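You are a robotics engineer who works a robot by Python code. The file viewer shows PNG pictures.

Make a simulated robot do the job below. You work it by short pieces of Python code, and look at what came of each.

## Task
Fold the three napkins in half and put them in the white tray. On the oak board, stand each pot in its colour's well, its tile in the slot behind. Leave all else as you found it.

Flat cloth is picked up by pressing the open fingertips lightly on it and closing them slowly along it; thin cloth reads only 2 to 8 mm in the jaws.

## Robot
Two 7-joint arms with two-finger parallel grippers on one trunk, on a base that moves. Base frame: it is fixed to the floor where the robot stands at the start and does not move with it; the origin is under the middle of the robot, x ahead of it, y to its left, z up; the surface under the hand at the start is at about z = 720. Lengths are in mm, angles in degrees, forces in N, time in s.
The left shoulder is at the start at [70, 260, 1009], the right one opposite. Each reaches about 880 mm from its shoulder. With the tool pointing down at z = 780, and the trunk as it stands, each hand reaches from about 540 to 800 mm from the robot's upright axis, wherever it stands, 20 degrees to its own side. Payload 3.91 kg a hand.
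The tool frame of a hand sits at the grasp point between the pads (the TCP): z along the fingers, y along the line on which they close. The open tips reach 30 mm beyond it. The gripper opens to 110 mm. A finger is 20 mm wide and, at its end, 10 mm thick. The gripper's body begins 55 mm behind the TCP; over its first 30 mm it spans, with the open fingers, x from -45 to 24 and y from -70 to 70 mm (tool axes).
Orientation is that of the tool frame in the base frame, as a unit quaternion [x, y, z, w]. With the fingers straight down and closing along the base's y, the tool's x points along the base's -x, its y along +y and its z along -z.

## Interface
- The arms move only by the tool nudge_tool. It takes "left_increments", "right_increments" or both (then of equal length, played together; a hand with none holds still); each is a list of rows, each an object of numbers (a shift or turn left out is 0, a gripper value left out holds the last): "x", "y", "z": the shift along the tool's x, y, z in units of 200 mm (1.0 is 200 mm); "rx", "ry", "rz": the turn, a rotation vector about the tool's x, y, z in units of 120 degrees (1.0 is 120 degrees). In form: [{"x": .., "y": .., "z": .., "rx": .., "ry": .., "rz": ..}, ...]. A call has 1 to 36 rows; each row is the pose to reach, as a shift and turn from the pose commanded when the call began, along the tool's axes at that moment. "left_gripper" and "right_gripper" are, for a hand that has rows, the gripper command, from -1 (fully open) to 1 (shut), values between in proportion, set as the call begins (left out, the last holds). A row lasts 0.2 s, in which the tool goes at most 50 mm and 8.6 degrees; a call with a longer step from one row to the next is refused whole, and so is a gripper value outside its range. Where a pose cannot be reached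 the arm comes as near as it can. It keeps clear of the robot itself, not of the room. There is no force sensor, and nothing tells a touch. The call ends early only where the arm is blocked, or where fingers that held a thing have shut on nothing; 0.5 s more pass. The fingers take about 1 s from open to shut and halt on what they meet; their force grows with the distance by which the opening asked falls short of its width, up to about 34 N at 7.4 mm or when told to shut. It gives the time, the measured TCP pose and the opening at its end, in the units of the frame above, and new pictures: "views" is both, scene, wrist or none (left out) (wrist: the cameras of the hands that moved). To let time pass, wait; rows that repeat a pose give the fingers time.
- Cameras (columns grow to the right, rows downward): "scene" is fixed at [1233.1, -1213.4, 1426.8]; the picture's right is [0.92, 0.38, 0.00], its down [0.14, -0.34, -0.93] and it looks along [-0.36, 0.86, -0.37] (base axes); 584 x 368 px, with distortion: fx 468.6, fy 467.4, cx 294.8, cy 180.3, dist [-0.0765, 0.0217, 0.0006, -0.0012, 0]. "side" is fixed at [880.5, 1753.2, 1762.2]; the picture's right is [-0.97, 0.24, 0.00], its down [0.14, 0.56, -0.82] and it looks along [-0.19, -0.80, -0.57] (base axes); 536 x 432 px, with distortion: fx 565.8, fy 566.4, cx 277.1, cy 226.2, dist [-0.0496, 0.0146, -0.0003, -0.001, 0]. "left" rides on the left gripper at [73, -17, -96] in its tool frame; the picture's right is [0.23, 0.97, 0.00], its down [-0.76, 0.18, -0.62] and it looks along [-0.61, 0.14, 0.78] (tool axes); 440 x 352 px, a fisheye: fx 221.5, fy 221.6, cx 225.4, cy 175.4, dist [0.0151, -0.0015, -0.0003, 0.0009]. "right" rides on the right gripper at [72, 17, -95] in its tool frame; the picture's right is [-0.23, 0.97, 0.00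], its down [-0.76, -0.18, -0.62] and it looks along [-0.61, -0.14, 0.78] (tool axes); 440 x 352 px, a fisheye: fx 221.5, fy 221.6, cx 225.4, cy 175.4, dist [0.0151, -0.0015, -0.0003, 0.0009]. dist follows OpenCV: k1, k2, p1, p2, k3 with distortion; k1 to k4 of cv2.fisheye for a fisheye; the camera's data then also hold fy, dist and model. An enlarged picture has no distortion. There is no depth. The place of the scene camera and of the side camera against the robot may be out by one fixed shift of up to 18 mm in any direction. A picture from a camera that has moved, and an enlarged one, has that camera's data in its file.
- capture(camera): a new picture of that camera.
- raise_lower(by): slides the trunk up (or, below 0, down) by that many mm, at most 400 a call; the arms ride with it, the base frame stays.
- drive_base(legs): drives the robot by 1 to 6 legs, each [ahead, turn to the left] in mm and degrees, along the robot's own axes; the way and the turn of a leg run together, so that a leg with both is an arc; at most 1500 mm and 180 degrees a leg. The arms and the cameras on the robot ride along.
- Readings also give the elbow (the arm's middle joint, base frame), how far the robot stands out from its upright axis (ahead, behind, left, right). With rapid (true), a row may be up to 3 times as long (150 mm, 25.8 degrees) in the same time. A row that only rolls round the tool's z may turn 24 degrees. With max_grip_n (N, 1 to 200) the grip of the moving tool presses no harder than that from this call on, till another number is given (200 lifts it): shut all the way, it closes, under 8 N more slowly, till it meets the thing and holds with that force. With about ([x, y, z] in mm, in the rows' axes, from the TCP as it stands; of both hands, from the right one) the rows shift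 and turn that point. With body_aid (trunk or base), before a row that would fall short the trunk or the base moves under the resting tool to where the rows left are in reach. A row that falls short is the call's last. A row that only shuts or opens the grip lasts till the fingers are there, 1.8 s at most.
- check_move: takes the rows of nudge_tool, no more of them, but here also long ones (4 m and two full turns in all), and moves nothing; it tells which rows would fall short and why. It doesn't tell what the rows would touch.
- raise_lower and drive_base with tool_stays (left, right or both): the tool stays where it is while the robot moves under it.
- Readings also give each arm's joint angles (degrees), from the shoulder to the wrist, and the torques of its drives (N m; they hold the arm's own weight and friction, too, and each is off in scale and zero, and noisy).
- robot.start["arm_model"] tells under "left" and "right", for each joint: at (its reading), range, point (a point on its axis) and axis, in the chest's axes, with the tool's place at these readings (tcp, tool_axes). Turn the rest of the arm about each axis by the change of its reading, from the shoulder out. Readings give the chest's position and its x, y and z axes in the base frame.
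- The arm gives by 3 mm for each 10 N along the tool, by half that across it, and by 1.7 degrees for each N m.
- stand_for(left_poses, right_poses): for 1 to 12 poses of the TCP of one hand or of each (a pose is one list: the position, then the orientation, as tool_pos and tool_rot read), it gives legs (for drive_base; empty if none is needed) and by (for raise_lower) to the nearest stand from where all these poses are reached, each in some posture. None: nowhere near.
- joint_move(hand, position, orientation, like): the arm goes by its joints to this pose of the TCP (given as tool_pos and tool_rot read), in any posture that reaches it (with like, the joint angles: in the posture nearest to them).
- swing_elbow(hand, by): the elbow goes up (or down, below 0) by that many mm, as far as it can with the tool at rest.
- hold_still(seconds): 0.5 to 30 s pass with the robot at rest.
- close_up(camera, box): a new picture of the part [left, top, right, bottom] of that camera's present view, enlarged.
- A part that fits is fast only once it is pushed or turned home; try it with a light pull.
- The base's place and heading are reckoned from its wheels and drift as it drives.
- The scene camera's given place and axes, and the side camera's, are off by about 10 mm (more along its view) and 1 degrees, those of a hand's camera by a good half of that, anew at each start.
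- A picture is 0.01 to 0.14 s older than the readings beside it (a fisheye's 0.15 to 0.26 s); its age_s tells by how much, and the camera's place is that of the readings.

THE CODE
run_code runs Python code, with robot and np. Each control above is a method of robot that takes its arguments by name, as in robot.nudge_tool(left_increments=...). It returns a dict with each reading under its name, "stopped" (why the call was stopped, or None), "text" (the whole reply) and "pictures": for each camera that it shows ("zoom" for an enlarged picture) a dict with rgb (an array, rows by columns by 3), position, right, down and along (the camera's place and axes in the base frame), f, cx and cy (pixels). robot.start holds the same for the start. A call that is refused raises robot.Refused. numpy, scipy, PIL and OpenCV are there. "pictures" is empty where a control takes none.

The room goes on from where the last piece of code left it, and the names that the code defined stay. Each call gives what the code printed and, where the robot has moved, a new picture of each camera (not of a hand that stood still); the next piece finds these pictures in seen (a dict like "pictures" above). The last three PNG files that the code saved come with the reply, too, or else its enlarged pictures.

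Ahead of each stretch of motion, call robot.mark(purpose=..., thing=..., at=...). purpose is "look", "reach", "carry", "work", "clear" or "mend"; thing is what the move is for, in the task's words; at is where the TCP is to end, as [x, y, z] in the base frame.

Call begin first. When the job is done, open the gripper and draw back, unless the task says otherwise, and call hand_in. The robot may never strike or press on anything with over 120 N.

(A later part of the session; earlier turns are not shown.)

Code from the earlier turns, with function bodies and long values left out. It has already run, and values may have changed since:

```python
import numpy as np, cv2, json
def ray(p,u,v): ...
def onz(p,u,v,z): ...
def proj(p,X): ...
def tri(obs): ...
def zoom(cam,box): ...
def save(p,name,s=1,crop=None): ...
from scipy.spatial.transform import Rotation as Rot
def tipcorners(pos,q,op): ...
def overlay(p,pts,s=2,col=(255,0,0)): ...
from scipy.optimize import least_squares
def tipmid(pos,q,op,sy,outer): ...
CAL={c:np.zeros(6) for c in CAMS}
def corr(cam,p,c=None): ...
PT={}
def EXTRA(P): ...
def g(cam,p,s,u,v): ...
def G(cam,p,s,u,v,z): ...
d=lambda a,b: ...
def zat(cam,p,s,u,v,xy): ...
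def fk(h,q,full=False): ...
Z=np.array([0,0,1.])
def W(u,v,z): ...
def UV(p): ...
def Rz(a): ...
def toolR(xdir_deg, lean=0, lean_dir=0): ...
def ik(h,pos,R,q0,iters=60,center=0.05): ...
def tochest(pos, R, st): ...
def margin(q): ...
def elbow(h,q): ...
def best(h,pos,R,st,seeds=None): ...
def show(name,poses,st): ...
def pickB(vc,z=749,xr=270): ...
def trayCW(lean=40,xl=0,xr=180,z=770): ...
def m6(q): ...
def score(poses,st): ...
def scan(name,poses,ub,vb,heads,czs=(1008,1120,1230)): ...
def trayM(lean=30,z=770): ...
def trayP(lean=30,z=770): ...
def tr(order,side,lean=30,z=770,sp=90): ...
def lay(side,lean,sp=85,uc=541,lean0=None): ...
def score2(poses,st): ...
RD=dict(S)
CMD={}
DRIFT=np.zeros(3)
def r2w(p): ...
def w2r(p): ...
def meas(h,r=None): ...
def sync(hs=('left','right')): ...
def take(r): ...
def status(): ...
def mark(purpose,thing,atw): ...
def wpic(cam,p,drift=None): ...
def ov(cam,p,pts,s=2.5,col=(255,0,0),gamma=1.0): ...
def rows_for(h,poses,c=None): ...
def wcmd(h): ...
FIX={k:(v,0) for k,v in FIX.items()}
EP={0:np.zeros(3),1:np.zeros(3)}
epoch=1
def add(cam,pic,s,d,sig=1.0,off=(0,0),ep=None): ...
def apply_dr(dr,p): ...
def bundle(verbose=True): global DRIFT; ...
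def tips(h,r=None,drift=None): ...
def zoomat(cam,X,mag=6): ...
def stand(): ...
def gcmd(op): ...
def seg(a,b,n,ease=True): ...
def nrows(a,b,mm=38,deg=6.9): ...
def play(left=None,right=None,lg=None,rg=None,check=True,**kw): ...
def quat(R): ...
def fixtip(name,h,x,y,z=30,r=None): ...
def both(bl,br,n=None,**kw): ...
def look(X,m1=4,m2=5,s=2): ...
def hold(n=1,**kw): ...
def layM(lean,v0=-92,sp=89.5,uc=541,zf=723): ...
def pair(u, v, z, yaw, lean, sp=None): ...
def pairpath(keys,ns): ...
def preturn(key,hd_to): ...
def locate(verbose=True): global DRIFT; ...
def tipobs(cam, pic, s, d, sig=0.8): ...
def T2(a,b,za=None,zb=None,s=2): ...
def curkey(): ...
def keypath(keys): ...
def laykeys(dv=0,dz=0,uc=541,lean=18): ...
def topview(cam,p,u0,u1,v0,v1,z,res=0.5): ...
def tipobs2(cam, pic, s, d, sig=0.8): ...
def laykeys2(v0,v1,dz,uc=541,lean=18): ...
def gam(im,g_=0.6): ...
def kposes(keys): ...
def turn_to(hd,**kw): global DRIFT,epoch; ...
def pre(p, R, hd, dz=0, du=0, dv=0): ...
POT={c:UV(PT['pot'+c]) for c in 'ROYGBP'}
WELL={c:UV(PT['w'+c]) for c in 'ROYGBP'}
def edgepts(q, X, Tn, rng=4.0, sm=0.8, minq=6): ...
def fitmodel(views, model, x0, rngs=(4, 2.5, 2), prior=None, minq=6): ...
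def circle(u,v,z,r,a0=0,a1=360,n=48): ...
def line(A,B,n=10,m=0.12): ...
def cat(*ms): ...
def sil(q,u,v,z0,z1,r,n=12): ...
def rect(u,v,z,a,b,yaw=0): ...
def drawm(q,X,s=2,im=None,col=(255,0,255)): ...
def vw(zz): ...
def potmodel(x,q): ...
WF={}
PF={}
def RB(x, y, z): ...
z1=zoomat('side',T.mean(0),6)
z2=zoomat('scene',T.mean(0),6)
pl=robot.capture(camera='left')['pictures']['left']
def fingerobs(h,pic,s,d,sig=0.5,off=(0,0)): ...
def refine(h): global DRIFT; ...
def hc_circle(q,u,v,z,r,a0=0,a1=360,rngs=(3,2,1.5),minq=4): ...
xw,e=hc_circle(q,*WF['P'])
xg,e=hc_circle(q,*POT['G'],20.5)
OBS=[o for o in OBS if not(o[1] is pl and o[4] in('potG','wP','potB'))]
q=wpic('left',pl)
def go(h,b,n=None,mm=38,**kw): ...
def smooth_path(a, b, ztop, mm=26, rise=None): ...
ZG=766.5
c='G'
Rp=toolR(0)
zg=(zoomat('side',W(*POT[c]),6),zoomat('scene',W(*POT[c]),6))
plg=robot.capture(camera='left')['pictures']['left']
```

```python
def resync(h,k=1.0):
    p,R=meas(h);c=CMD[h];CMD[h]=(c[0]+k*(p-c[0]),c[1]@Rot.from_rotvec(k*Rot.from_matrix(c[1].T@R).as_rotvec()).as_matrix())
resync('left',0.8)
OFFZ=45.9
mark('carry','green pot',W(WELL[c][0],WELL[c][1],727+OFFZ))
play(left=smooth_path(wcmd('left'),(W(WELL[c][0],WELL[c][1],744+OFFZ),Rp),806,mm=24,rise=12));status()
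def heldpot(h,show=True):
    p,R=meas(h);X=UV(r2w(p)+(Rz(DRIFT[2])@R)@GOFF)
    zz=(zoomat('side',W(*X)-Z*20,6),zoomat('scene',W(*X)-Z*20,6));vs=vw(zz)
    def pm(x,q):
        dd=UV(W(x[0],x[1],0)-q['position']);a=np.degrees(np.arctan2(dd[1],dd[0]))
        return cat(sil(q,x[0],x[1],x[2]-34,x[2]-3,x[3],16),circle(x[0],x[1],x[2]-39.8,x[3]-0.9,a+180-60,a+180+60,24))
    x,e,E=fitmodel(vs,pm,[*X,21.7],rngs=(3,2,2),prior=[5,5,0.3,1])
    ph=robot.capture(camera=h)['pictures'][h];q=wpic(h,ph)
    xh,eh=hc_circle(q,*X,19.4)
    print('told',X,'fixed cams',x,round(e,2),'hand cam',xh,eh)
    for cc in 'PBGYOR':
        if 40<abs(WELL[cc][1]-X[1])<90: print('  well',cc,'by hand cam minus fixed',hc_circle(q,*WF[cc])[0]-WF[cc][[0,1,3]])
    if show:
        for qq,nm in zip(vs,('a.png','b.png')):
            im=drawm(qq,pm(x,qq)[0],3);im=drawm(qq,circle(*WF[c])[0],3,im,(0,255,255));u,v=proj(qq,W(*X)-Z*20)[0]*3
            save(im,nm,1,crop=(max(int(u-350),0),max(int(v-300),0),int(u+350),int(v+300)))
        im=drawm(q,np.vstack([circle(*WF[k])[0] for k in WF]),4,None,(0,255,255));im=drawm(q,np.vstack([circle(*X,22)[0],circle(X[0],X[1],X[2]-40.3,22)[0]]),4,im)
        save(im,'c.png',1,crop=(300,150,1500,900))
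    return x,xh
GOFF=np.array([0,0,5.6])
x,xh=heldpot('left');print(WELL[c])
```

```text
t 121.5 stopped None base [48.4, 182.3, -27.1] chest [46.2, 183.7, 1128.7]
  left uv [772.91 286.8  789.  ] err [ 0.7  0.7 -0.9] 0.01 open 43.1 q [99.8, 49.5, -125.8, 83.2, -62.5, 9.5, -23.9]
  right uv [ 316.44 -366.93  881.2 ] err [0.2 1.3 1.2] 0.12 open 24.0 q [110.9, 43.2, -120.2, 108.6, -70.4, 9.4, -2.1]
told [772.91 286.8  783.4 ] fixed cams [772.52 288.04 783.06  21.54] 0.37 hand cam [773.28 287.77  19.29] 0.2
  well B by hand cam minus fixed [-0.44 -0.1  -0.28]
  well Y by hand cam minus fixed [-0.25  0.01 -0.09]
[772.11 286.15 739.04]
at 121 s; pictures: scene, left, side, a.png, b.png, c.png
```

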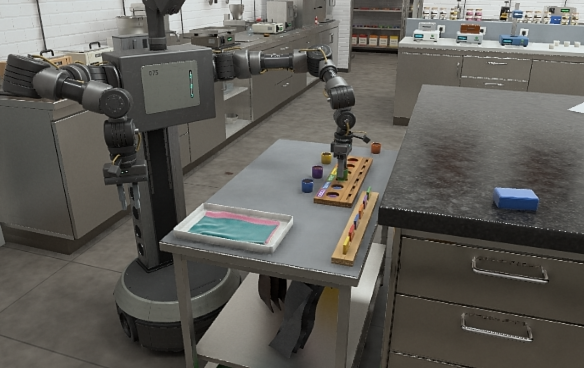

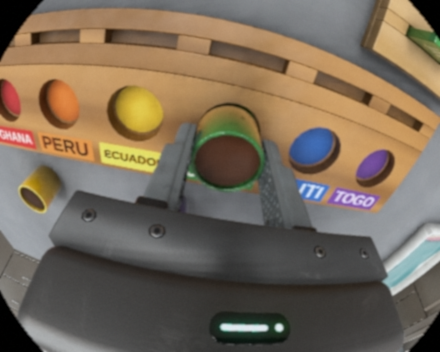

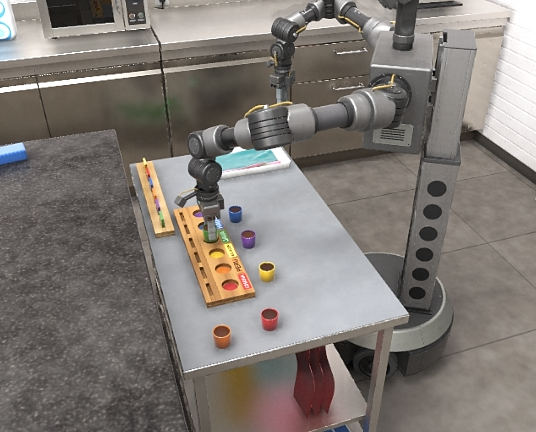

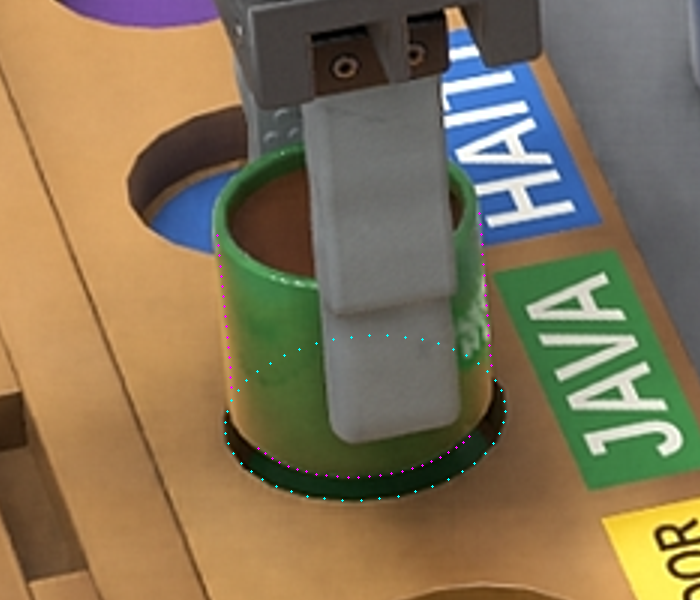

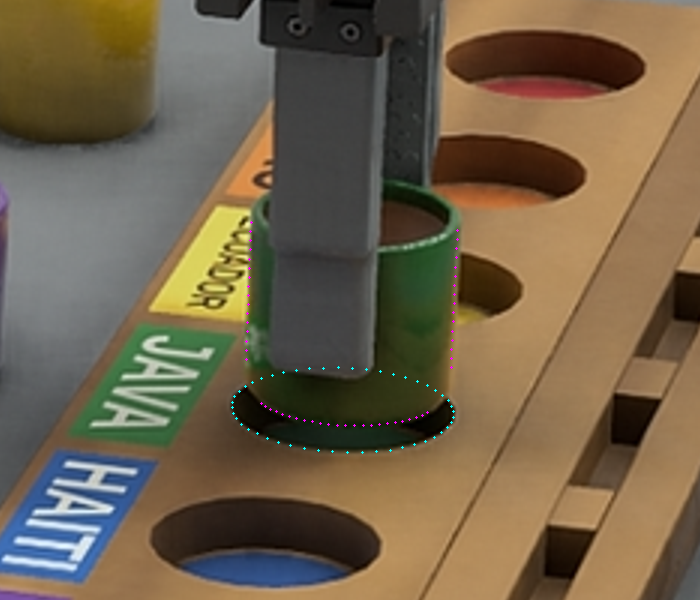

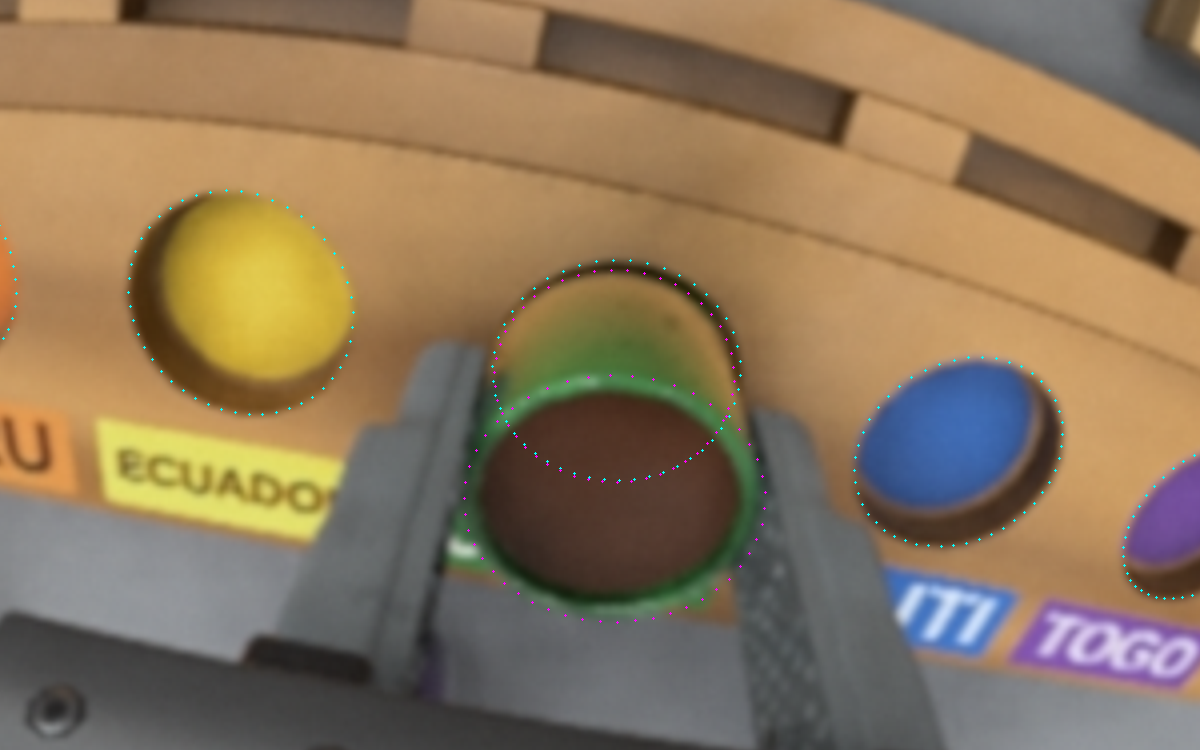

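```python
def seat(h,du,dv,dz):
    p,R=wcmd(h);q=p+W(du,dv,0)
    return play(**{h:[(q-Z*1.5,R),(q-Z*(0.4*dz),R),(q-Z*(0.75*dz),R),(q-Z*dz,R)]})
t0q=RD['left_joint torques']
seat('left',-0.8,-1.6,16.3);status();print(t0q,RD['left_joint torques'])
zg=(zoomat('side',W(*WELL[c]),6),zoomat('scene',W(*WELL[c]),6));save(zg[0],'a.png',2);save(zg[1],'b.png',2)
```

```text
t 122.6 stopped None base [48.4, 182.3, -27.1] chest [45.8, 183.5, 1128.7]
  left uv [772.05 284.97 773.9 ] err [0.7 0.5 0.3] 0.01 open 43.1 q [97.7, 48.9, -125.6, 82.2, -61.0, 8.9, -23.9]
  right uv [ 316.13 -367.01  881.2 ] err [-0.1  1.2  1.2] 0.12 open 24.0 q [110.9, 43.2, -120.2, 108.6, -70.4, 9.4, -2.1]
[19.51, -2.31, 6.43, -1.09, -0.03, -0.07, 0.04] [17.74, -2.73, 5.59, -1.64, 0.1, 0.01, -0.03]
at 123 s; pictures: scene, left, side, a.png, b.png
```

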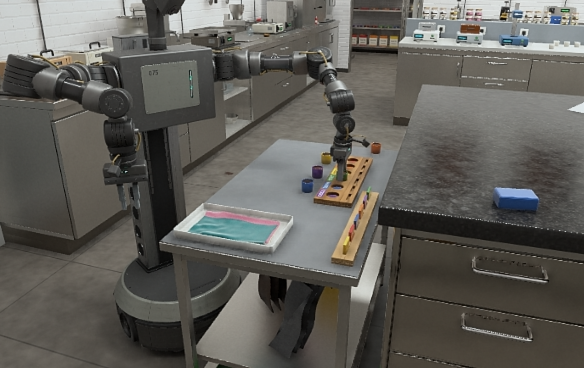

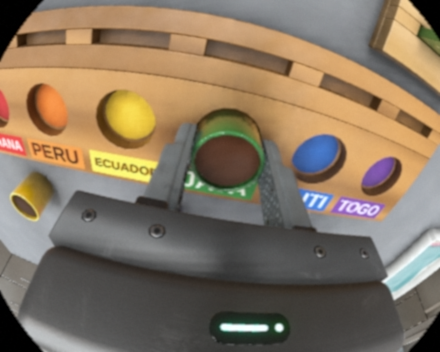

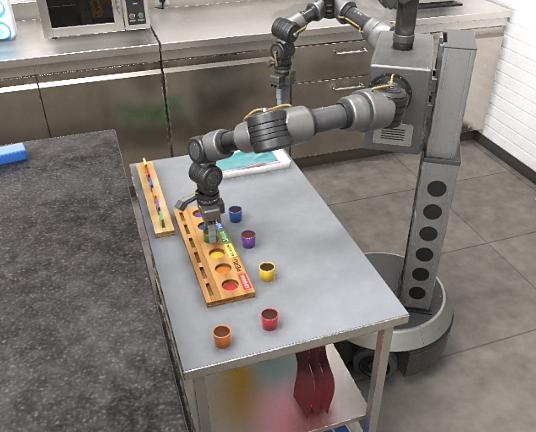

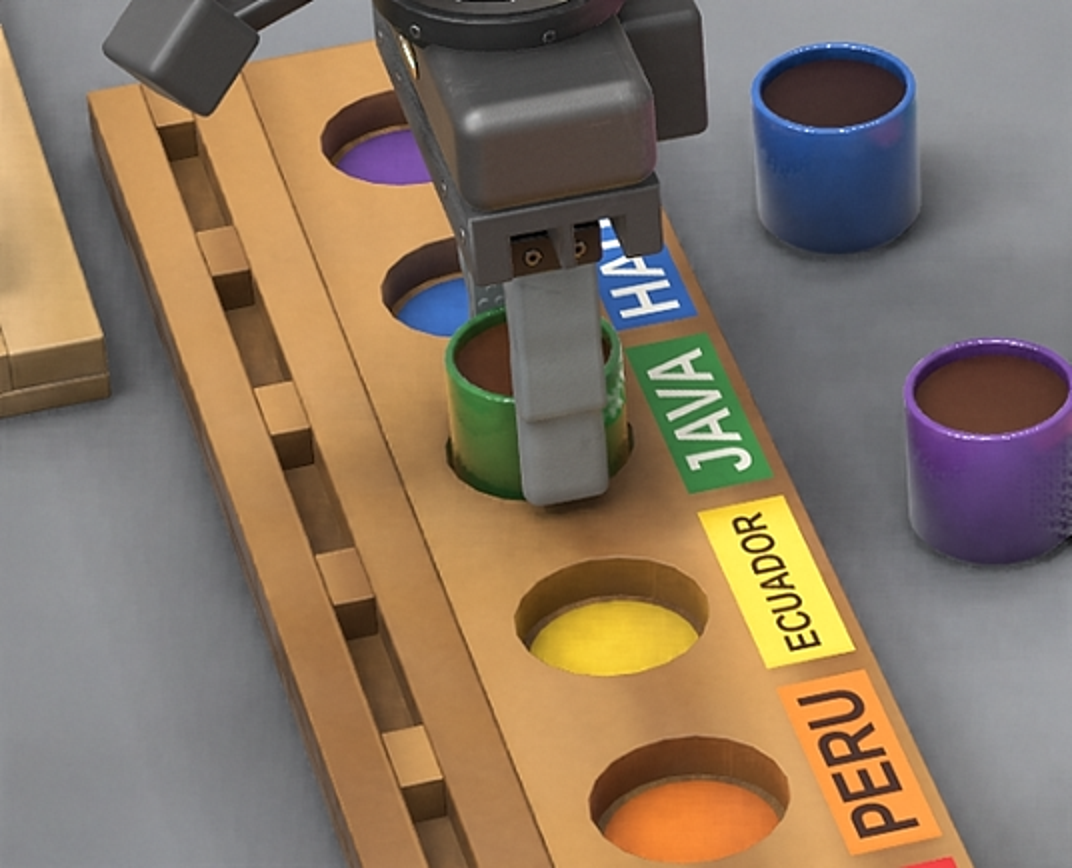

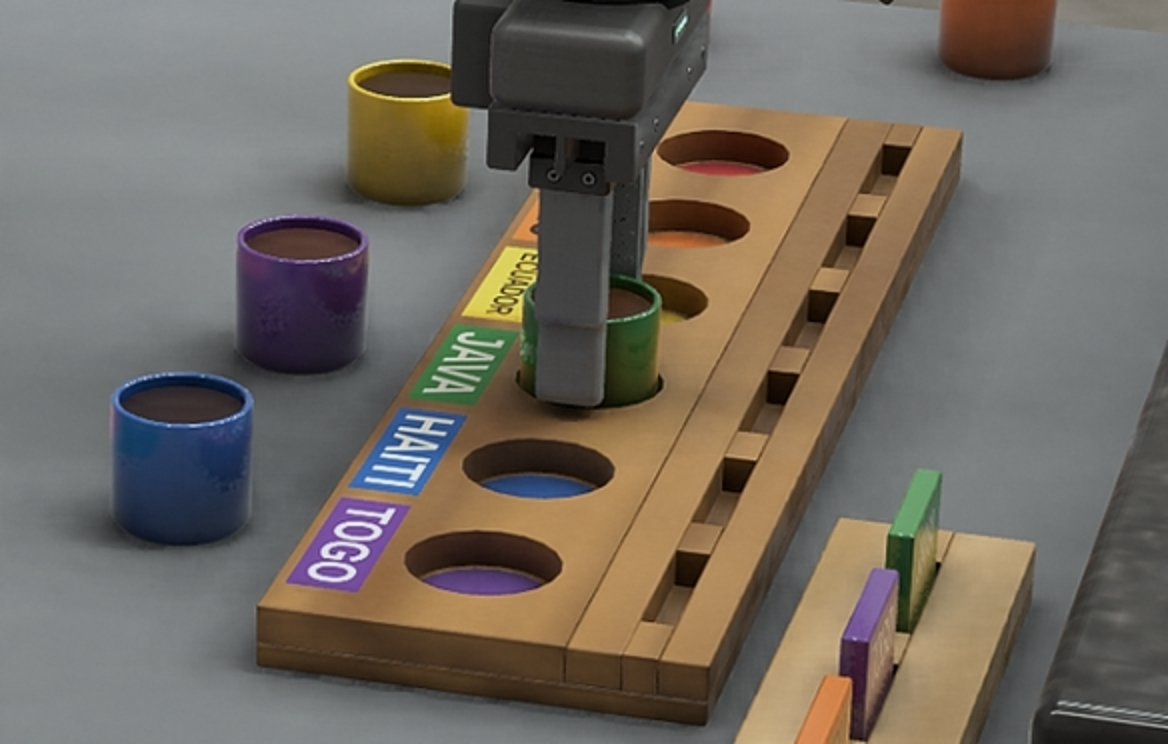

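```python
NAME=dict(G='green',P='purple',B='blue',Y='yellow',O='orange',R='red')
HOFF=np.array([0.0,1.1,0])
def potpose(X,ztop,R):
    # TCP pose that holds a pot whose top centre is at (X, ztop)
    return W(X[0]-HOFF[0],X[1]-HOFF[1],ztop)-R@GOFF,R
def release(h,thing,op):
    p,R=wcmd(h);mark('clear',thing,p+Z*40)
    play(**{h:[(p,R)],('lg' if h=='left' else 'rg'):op},check=False)
def fetch_pot(cn,R=None):
    global c
    c=cn;R=toolR(0) if R is None else R
    g_=potpose(POT[c],760.3,R);mark('reach',NAME[c]+' pot',g_[0])
    hov=(g_[0]+Z*32,R)
    play(left=smooth_path(wcmd('left'),hov,818,mm=32,rise=30)+[(g_[0]+Z*16,R),(g_[0]+Z*5,R),g_])
    resync('left',0.6)
    play(left=[wcmd('left')],lg=0,max_grip_n=15,check=False);status()
    assert 41<RD['left_opening']<45
    global GOFF
    p,Rm=meas('left');zoff=r2w(p)[2]-g_[0][2]
    t=potpose(WELL[c],744.3+40.3+zoff,R);mark('carry',NAME[c]+' pot',t[0]-Z*16)
    play(left=smooth_path(wcmd('left'),t,ZT.get(c,826),mm=24,rise=22));status()
    return heldpot('left')
ZT={'B':812}
release('left','green pot',62)
x,xh=fetch_pot('P');print(WELL[c])
```

```text
t 127.4 stopped None base [48.4, 182.3, -27.1] chest [46.2, 183.5, 1129.6]
  left uv [666.48 327.11 764.4 ] err [ 0.1  0.3 -0.5] 0.0 open 43.1 q [97.3, 61.9, -123.3, 109.4, -63.4, -5.4, -12.8]
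  right uv [ 316.33 -367.02  881.1 ] err [0.1 1.2 1.1] 0.12 open 24.0 q [110.8, 43.2, -120.3, 108.5, -70.4, 9.3, -2.1]
STOPPED stopped in row 5 (left hand): the held thing left the tool; the commanded pose is now the measured one
Traceback (most recent call last):
  File "code67", line 26, in <module>
    x,xh=fetch_pot('P');print(WELL[c])
         ~~~~~~~~~^^^^^
  File "code67", line 22, in fetch_pot
    play(left=smooth_path(wcmd('left'),t,ZT.get(c,826),mm=24,rise=22));status()
    ~~~~^^^^^^^^^^^^^^^^^^^^^^^^^^^^^^^^^^^^^^^^^^^^^^^^^^^^^^^^^^^^^^
  File "code23", line 28, in play
    print('STOPPED',r['stopped']);sync(tuple(ps));raise RuntimeError(r['text'])
                                                  ^^^^^^^^^^^^^^^^^^^^^^^^^^^^^
RuntimeError: t: 129.0
left_tool_pos: [661.1, 337.4, 826.1]
left_tool_rot: [0.999, 0.043, -0.001, 0.002]
left_opening: 27.3
left_joint angles: [102.8, 55.7, -118.3, 105.5, -70.9, 2.4, -9.6]
left_joint torques: [16.0, -2.96, 7.04, -0.61, -0.12, 0.01, -0.06]
left_elbow: [570.0, 541.0, 1168.0]
right_tool_pos: [340.4, -337.6, 881.4]
right_tool_rot: [0.898, -0.439, 0.0, -0.001]
right_opening: 24.0
right_joint angles: [110.8, 43.2, -120.3, 108.6, -70.4, 9.3, -2.1]
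right_joint torques: [18.59, -1.92, 6.8, -0.46, -0.03, -0.12, 0.17]
right_elbow: [130.0, -421.0, 1219.0]
left joints allow a turn about the tool's z of: [160.0, -180.0]
trunk travel left (down, up): [-640.0, 300.0]
robot x, y, heading: [48.4, 182.3, -27.1]
stands out: [580.0, 280.0, 640.0, 580.0]
chest position: [46.1, 184.0, 1129.6]
chest axes: [[0.8897, -0.4565, 0.0001], [0.4565, 0.8897, -0.0003], [0.0001, 0.0003, 1.0]]
stopped in row 5 (left hand): the held thing left the tool; the commanded pose is now the measured one
at 129 s; pictures: scene, left, side
```

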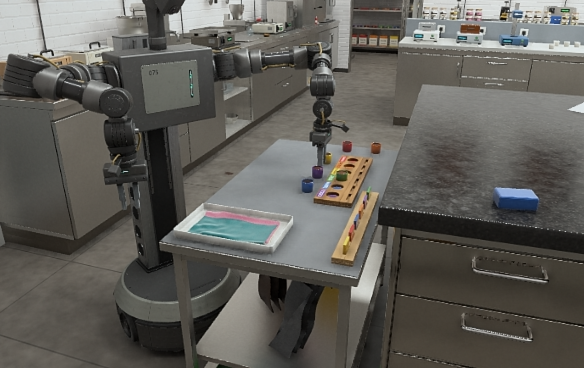

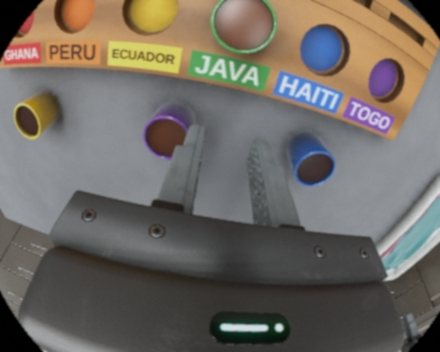

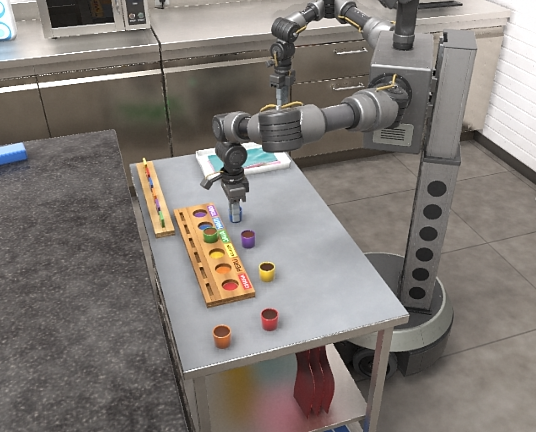

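```python
status()
zz=(zoomat('side',W(*POT['P']),6),zoomat('scene',W(*POT['P']),6));save(zz[0],'a.png',2);save(zz[1],'b.png',2)
x,e,_=fitmodel(vw(zz),potmodel,PF['P']);print(x,e,PF['P'])
pl=robot.capture(camera='left')['pictures']['left'];save(pl,'c.png',4,crop=(100,60,360,240))
print(robot.nudge_tool.__doc__)
```

```text
t 129.0 stopped stopped in row 5 (left hand): the held thing left the tool; the commanded pose is now the measured one base [48.4, 182.3, -27.1] chest [46.1, 184.0, 1129.6]
  left uv [694.09 278.35 826.1 ] err [0. 0. 0.] 0.0 open 27.3 q [102.8, 55.7, -118.3, 105.5, -70.9, 2.4, -9.6]
  right uv [ 316.47 -366.53  881.4 ] err [0.2 1.7 1.4] 0.12 open 24.0 q [110.8, 43.2, -120.3, 108.6, -70.4, 9.3, -2.1]
[665.98 326.98 759.54  21.24] 0.36543985481500957 [665.42 327.67 759.55  21.17]
None
at 130 s; pictures: a.png, b.png, c.png
```

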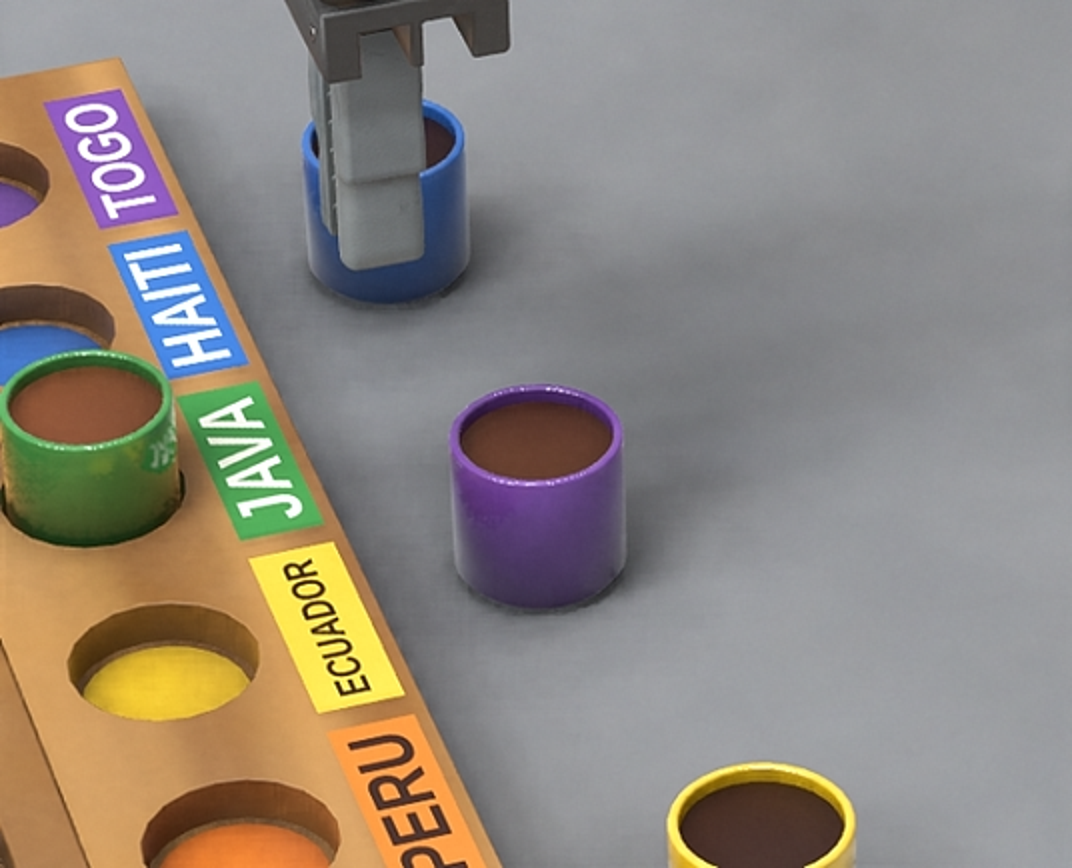

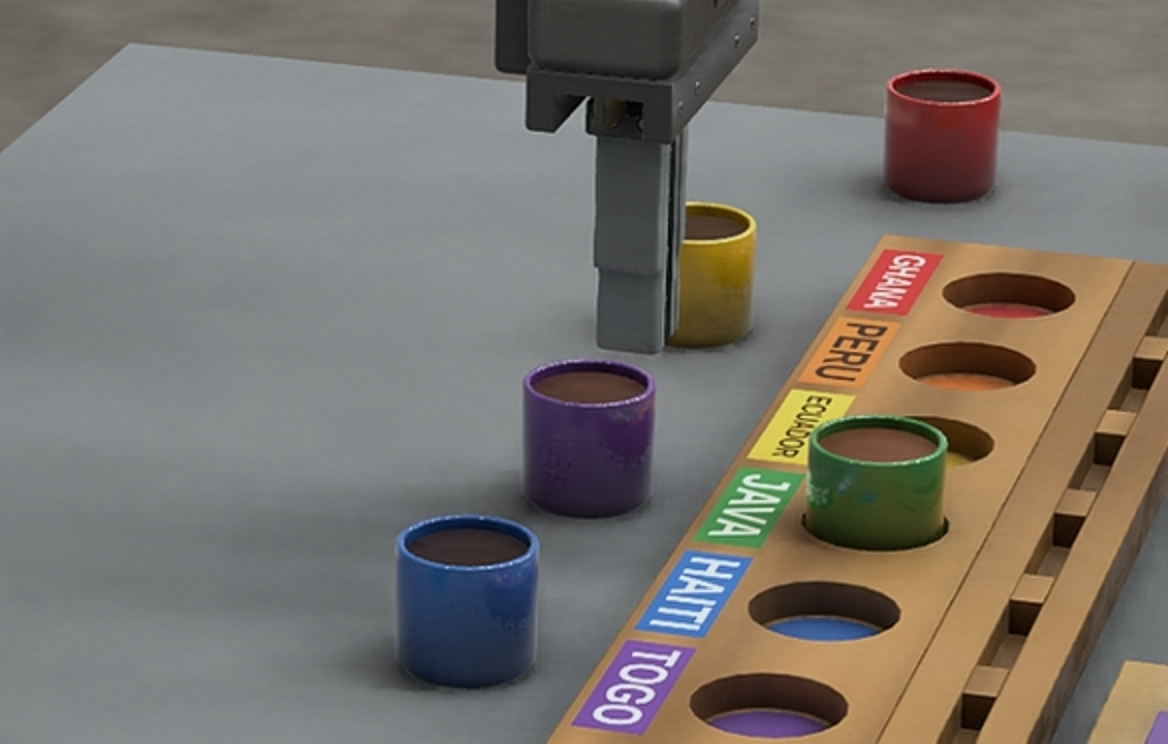

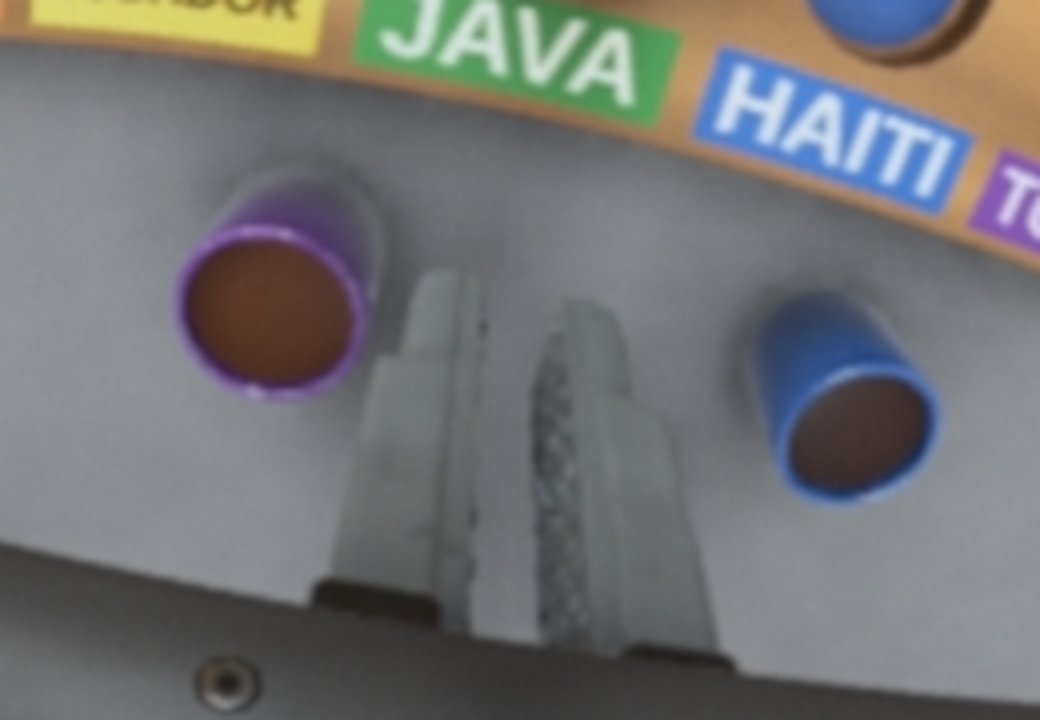

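```python
POT['P']=np.array([x[0],x[1],760.3]);c='P';R=toolR(0)
g_=potpose(POT[c],760.3,R);mark('mend','purple pot',g_[0])
a=wcmd('left');hov=(g_[0]+Z*40,R)
play(left=seg(a,hov,5),lg=62,max_grip_n=200);print(RD['t'],RD['left_opening'])
assert RD['left_opening']>58
resync('left',0.6)
play(left=[(g_[0]+Z*26,R),(g_[0]+Z*12,R),(g_[0]+Z*3,R),g_]);status()
resync('left',0.5)
play(left=[wcmd('left')],lg=0,max_grip_n=28,check=False);status()
```

```text
131.8 62.0
t 132.9 stopped None base [48.4, 182.3, -27.1] chest [46.2, 183.7, 1129.6]
  left uv [666.09 326.04 765.4 ] err [ 0.1  0.2 -0.5] 0.41 open 62.0 q [95.2, 62.2, -119.9, 109.5, -65.5, -6.2, -12.6]
  right uv [ 316.44 -366.93  881.2 ] err [0.2 1.3 1.2] 0.12 open 24.0 q [110.8, 43.2, -120.3, 108.5, -70.4, 9.3, -2.1]
t 133.9 stopped None base [48.4, 182.3, -27.1] chest [46.3, 183.6, 1129.6]
  left uv [666.37 325.82 766.1 ] err [ 0.3 -0.1  0.5] 0.24 open 42.9 q [95.3, 62.2, -119.8, 109.5, -65.7, -6.1, -12.6]
  right uv [ 316.44 -366.93  881.1 ] err [0.2 1.3 1.1] 0.12 open 24.0 q [110.8, 43.2, -120.3, 108.5, -70.4, 9.3, -2.1]
at 134 s; pictures: scene, left, side
```

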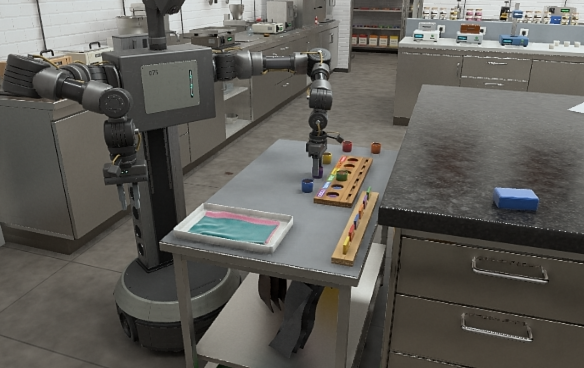

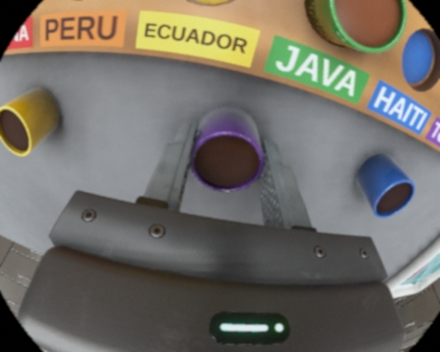

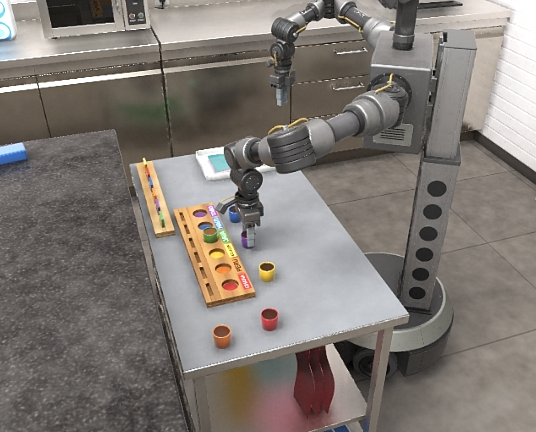

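```python
def rim_in_tool(h='left'):
    # height of the held pot's rim, from the hand camera (radius known)
    p,Rm=meas(h);X=UV(r2w(p)+(Rz(DRIFT[2])@Rm)@GOFF)
    q=wpic(h,robot.capture(camera=h)['pictures'][h])
    x,e,_=fitmodel([q],lambda x,q:circle(x[0],x[1],X[2],x[2]),[X[0],X[1],19.3],rngs=(5,3,2),minq=4)
    return x-[X[0],X[1],0],round(e,2)
print('before',rim_in_tool(),RD['left_joint torques'])
p,R=wcmd('left');t=potpose(WELL[c],744.3+40.3,R);mark('carry','purple pot',t[0]-Z*16)
play(left=[(p+Z*3,R),(p+Z*9,R),(p+Z*16,R)]);status()
print('after',rim_in_tool(),RD['left_joint torques'])
zz=(zoomat('side',W(*POT['P']),6),zoomat('scene',W(*POT['P']),6));save(zz[0],'a.png',2);save(zz[1],'b.png',2)
```

```text
before (array([ 0.29,  1.41, 19.23]), 0.24) [14.03, -2.29, 6.33, -0.21, -0.06, -0.07, -0.05]
t 134.9 stopped None base [48.4, 182.3, -27.1] chest [46.3, 183.5, 1130.0]
  left uv [665.77 325.87 781.6 ] err [-0.3 -0.1 -0. ] 0.24 open 42.9 q [98.4, 62.5, -121.0, 110.9, -66.9, -4.8, -11.6]
  right uv [ 316.53 -367.04  881.  ] err [0.3 1.2 1. ] 0.12 open 24.0 q [110.7, 43.2, -120.3, 108.5, -70.3, 9.2, -2.1]
after (array([ 0.33,  1.21, 19.24]), 0.19) [14.99, -2.27, 7.3, -0.27, -0.24, 0.08, -0.03]
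at 135 s; pictures: scene, left, side, a.png, b.png
```

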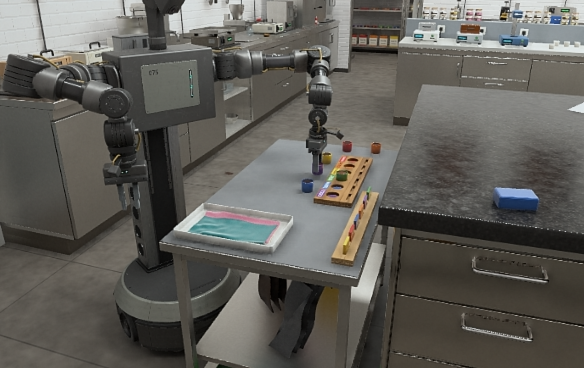

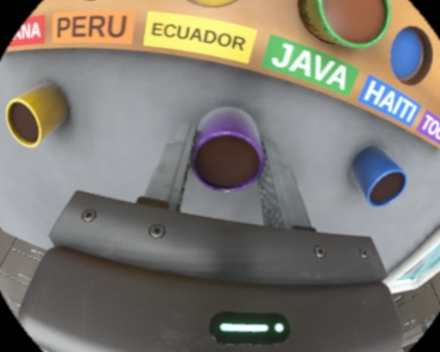

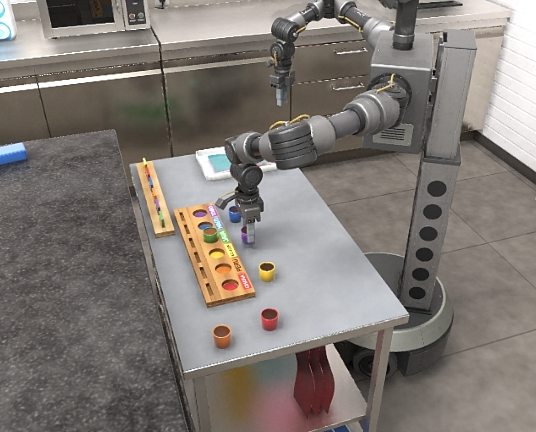

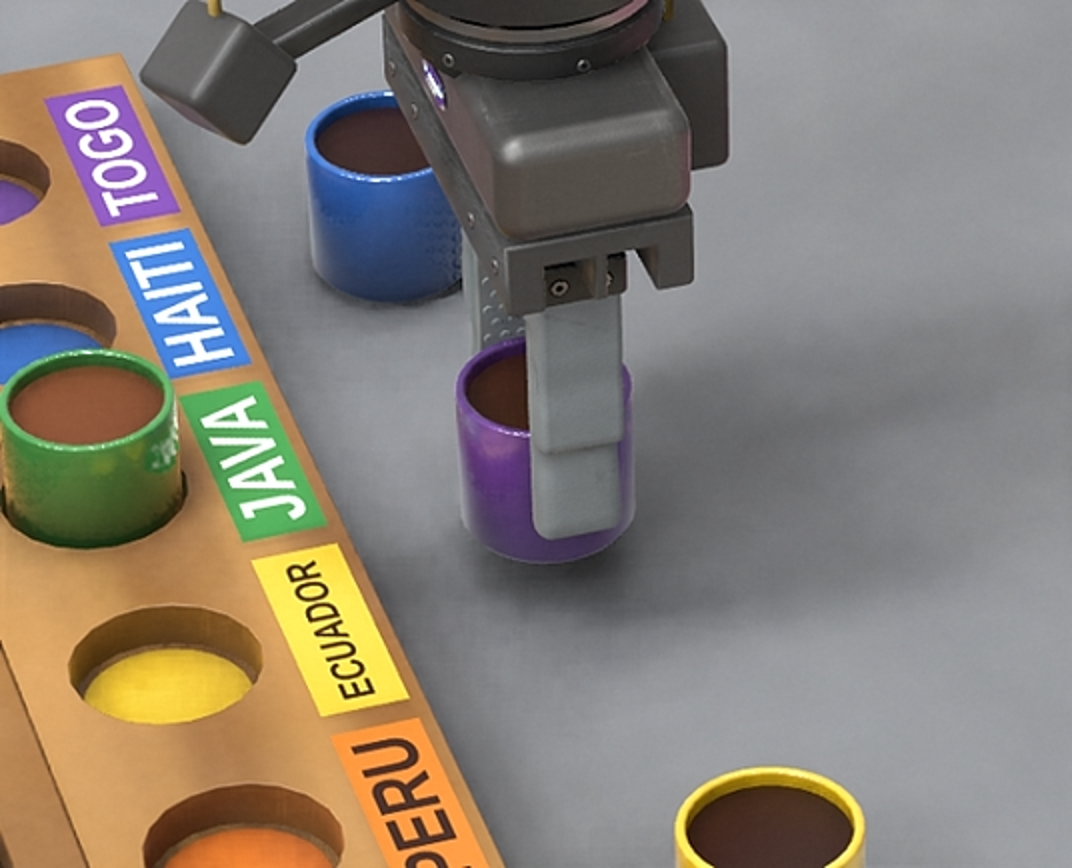

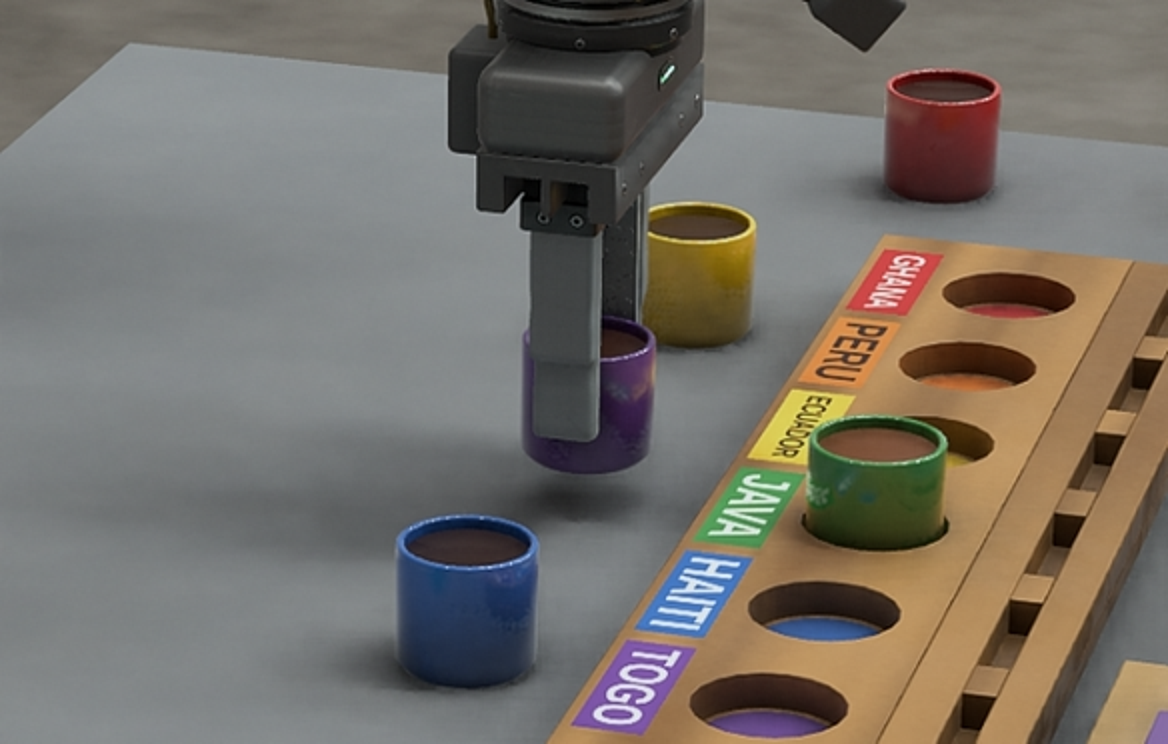

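```python
play(left=smooth_path(wcmd('left'),t,822,mm=22,rise=8));status()
x,xh=heldpot('left');print(WELL[c])
```

```text
t 137.9 stopped None base [48.4, 182.3, -27.1] chest [46.5, 183.6, 1128.3]
  left uv [773.39 136.7  789.9 ] err [ 0.4 -0.5 -0.3] 0.33 open 42.9 q [94.2, 29.6, -118.4, 68.0, -66.9, 12.7, -17.9]
  right uv [ 316.64 -366.95  881.1 ] err [0.4 1.3 1.1] 0.12 open 24.0 q [110.9, 43.2, -120.2, 108.6, -70.5, 9.4, -2.0]
told [773.41 136.75 784.3 ] fixed cams [772.64 137.86 783.7   21.59] 0.36 hand cam [773.76 137.88  19.22] 0.23
  well B by hand cam minus fixed [ 3.13 -2.65 -0.93]
[773.06 138.37 738.98]
at 138 s; pictures: scene, left, side, a.png, b.png, c.png
```

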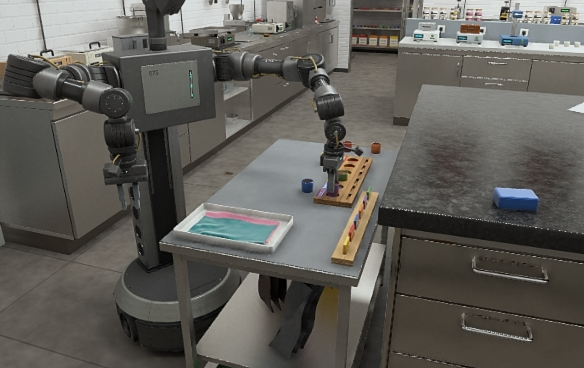

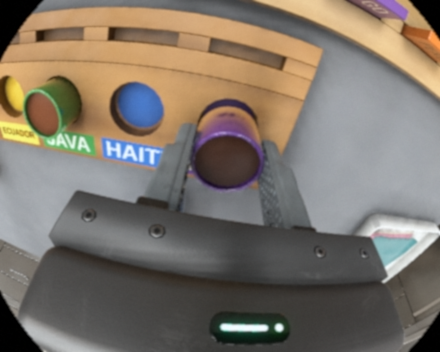

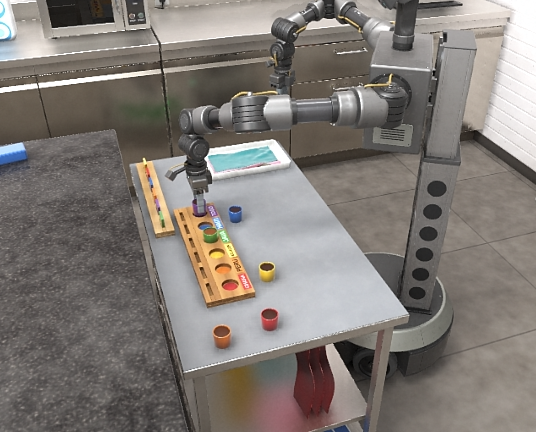

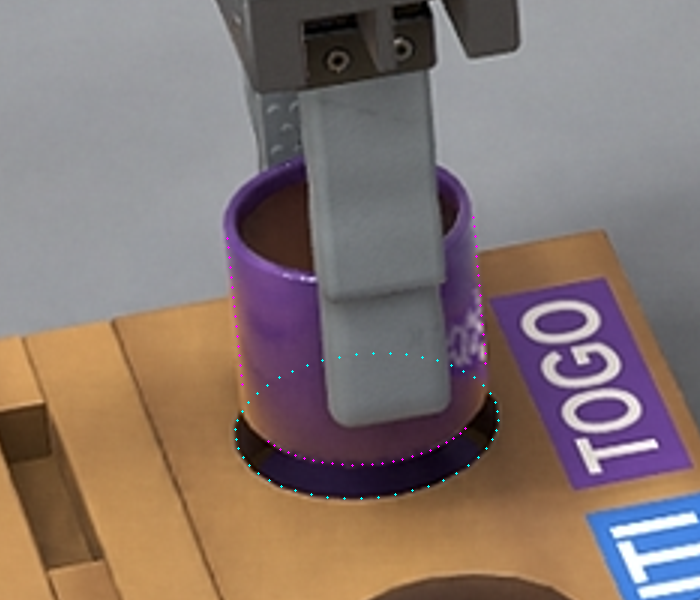

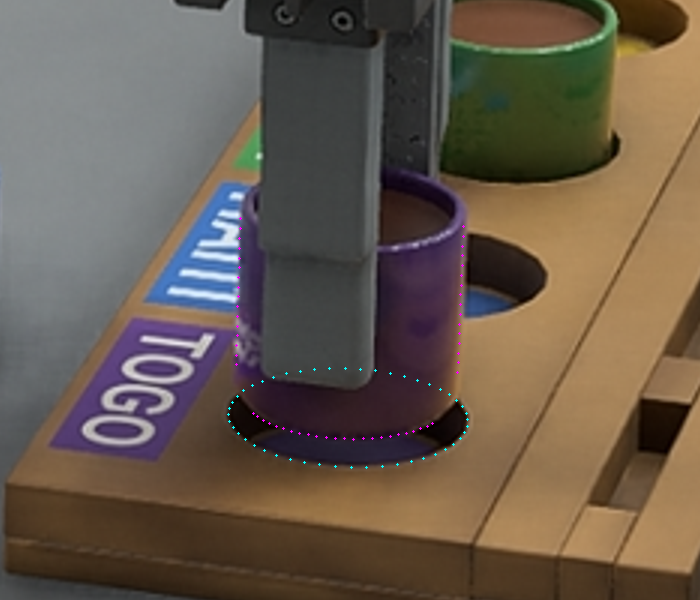

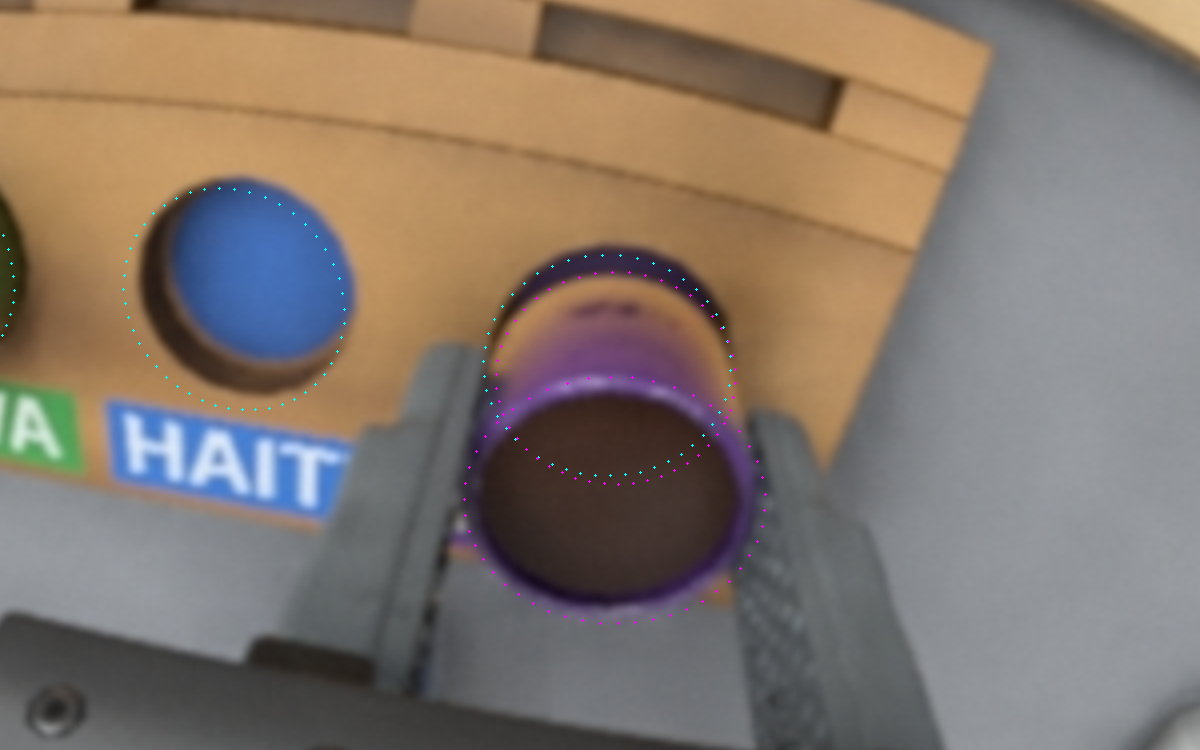

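```python
def seat_pot(x,bias=(0.3,0.0)):
    p,R=wcmd('left');pm=r2w(meas('left')[0])
    du,dv=WELL[c][0]-(x[0]+bias[0]),WELL[c][1]-(x[1]+bias[1])
    assert abs(du)<3.5 and abs(dv)<3.5,(du,dv)
    top=(pm+R@GOFF)[2];dz=top-768.3+0.9
    seat('left',du,dv,dz)
    pm2=r2w(meas('left')[0]);top2=(pm2+R@GOFF)[2]
    print('corr',round(du,2),round(dv,2),'pot top now',round(top2,1));status()
    return top2
top=seat_pot(x)
zg=(zoomat('side',W(*WELL[c]),6),zoomat('scene',W(*WELL[c]),6));save(zg[0],'a.png',2);save(zg[1],'b.png',2)
```

```text
corr 0.12 0.51 pot top now 768.4
t 139.2 stopped None base [48.4, 182.3, -27.1] chest [46.1, 183.5, 1128.4]
  left uv [773.56 137.49 774.  ] err [ 0.4 -0.2  0.7] 0.24 open 42.9 q [92.4, 29.3, -118.6, 66.8, -65.5, 12.1, -18.4]
  right uv [ 316.33 -367.02  881.1 ] err [0.1 1.2 1.1] 0.12 open 24.0 q [110.9, 43.2, -120.2, 108.6, -70.5, 9.4, -2.0]
at 139 s; pictures: scene, left, side, a.png, b.png
```

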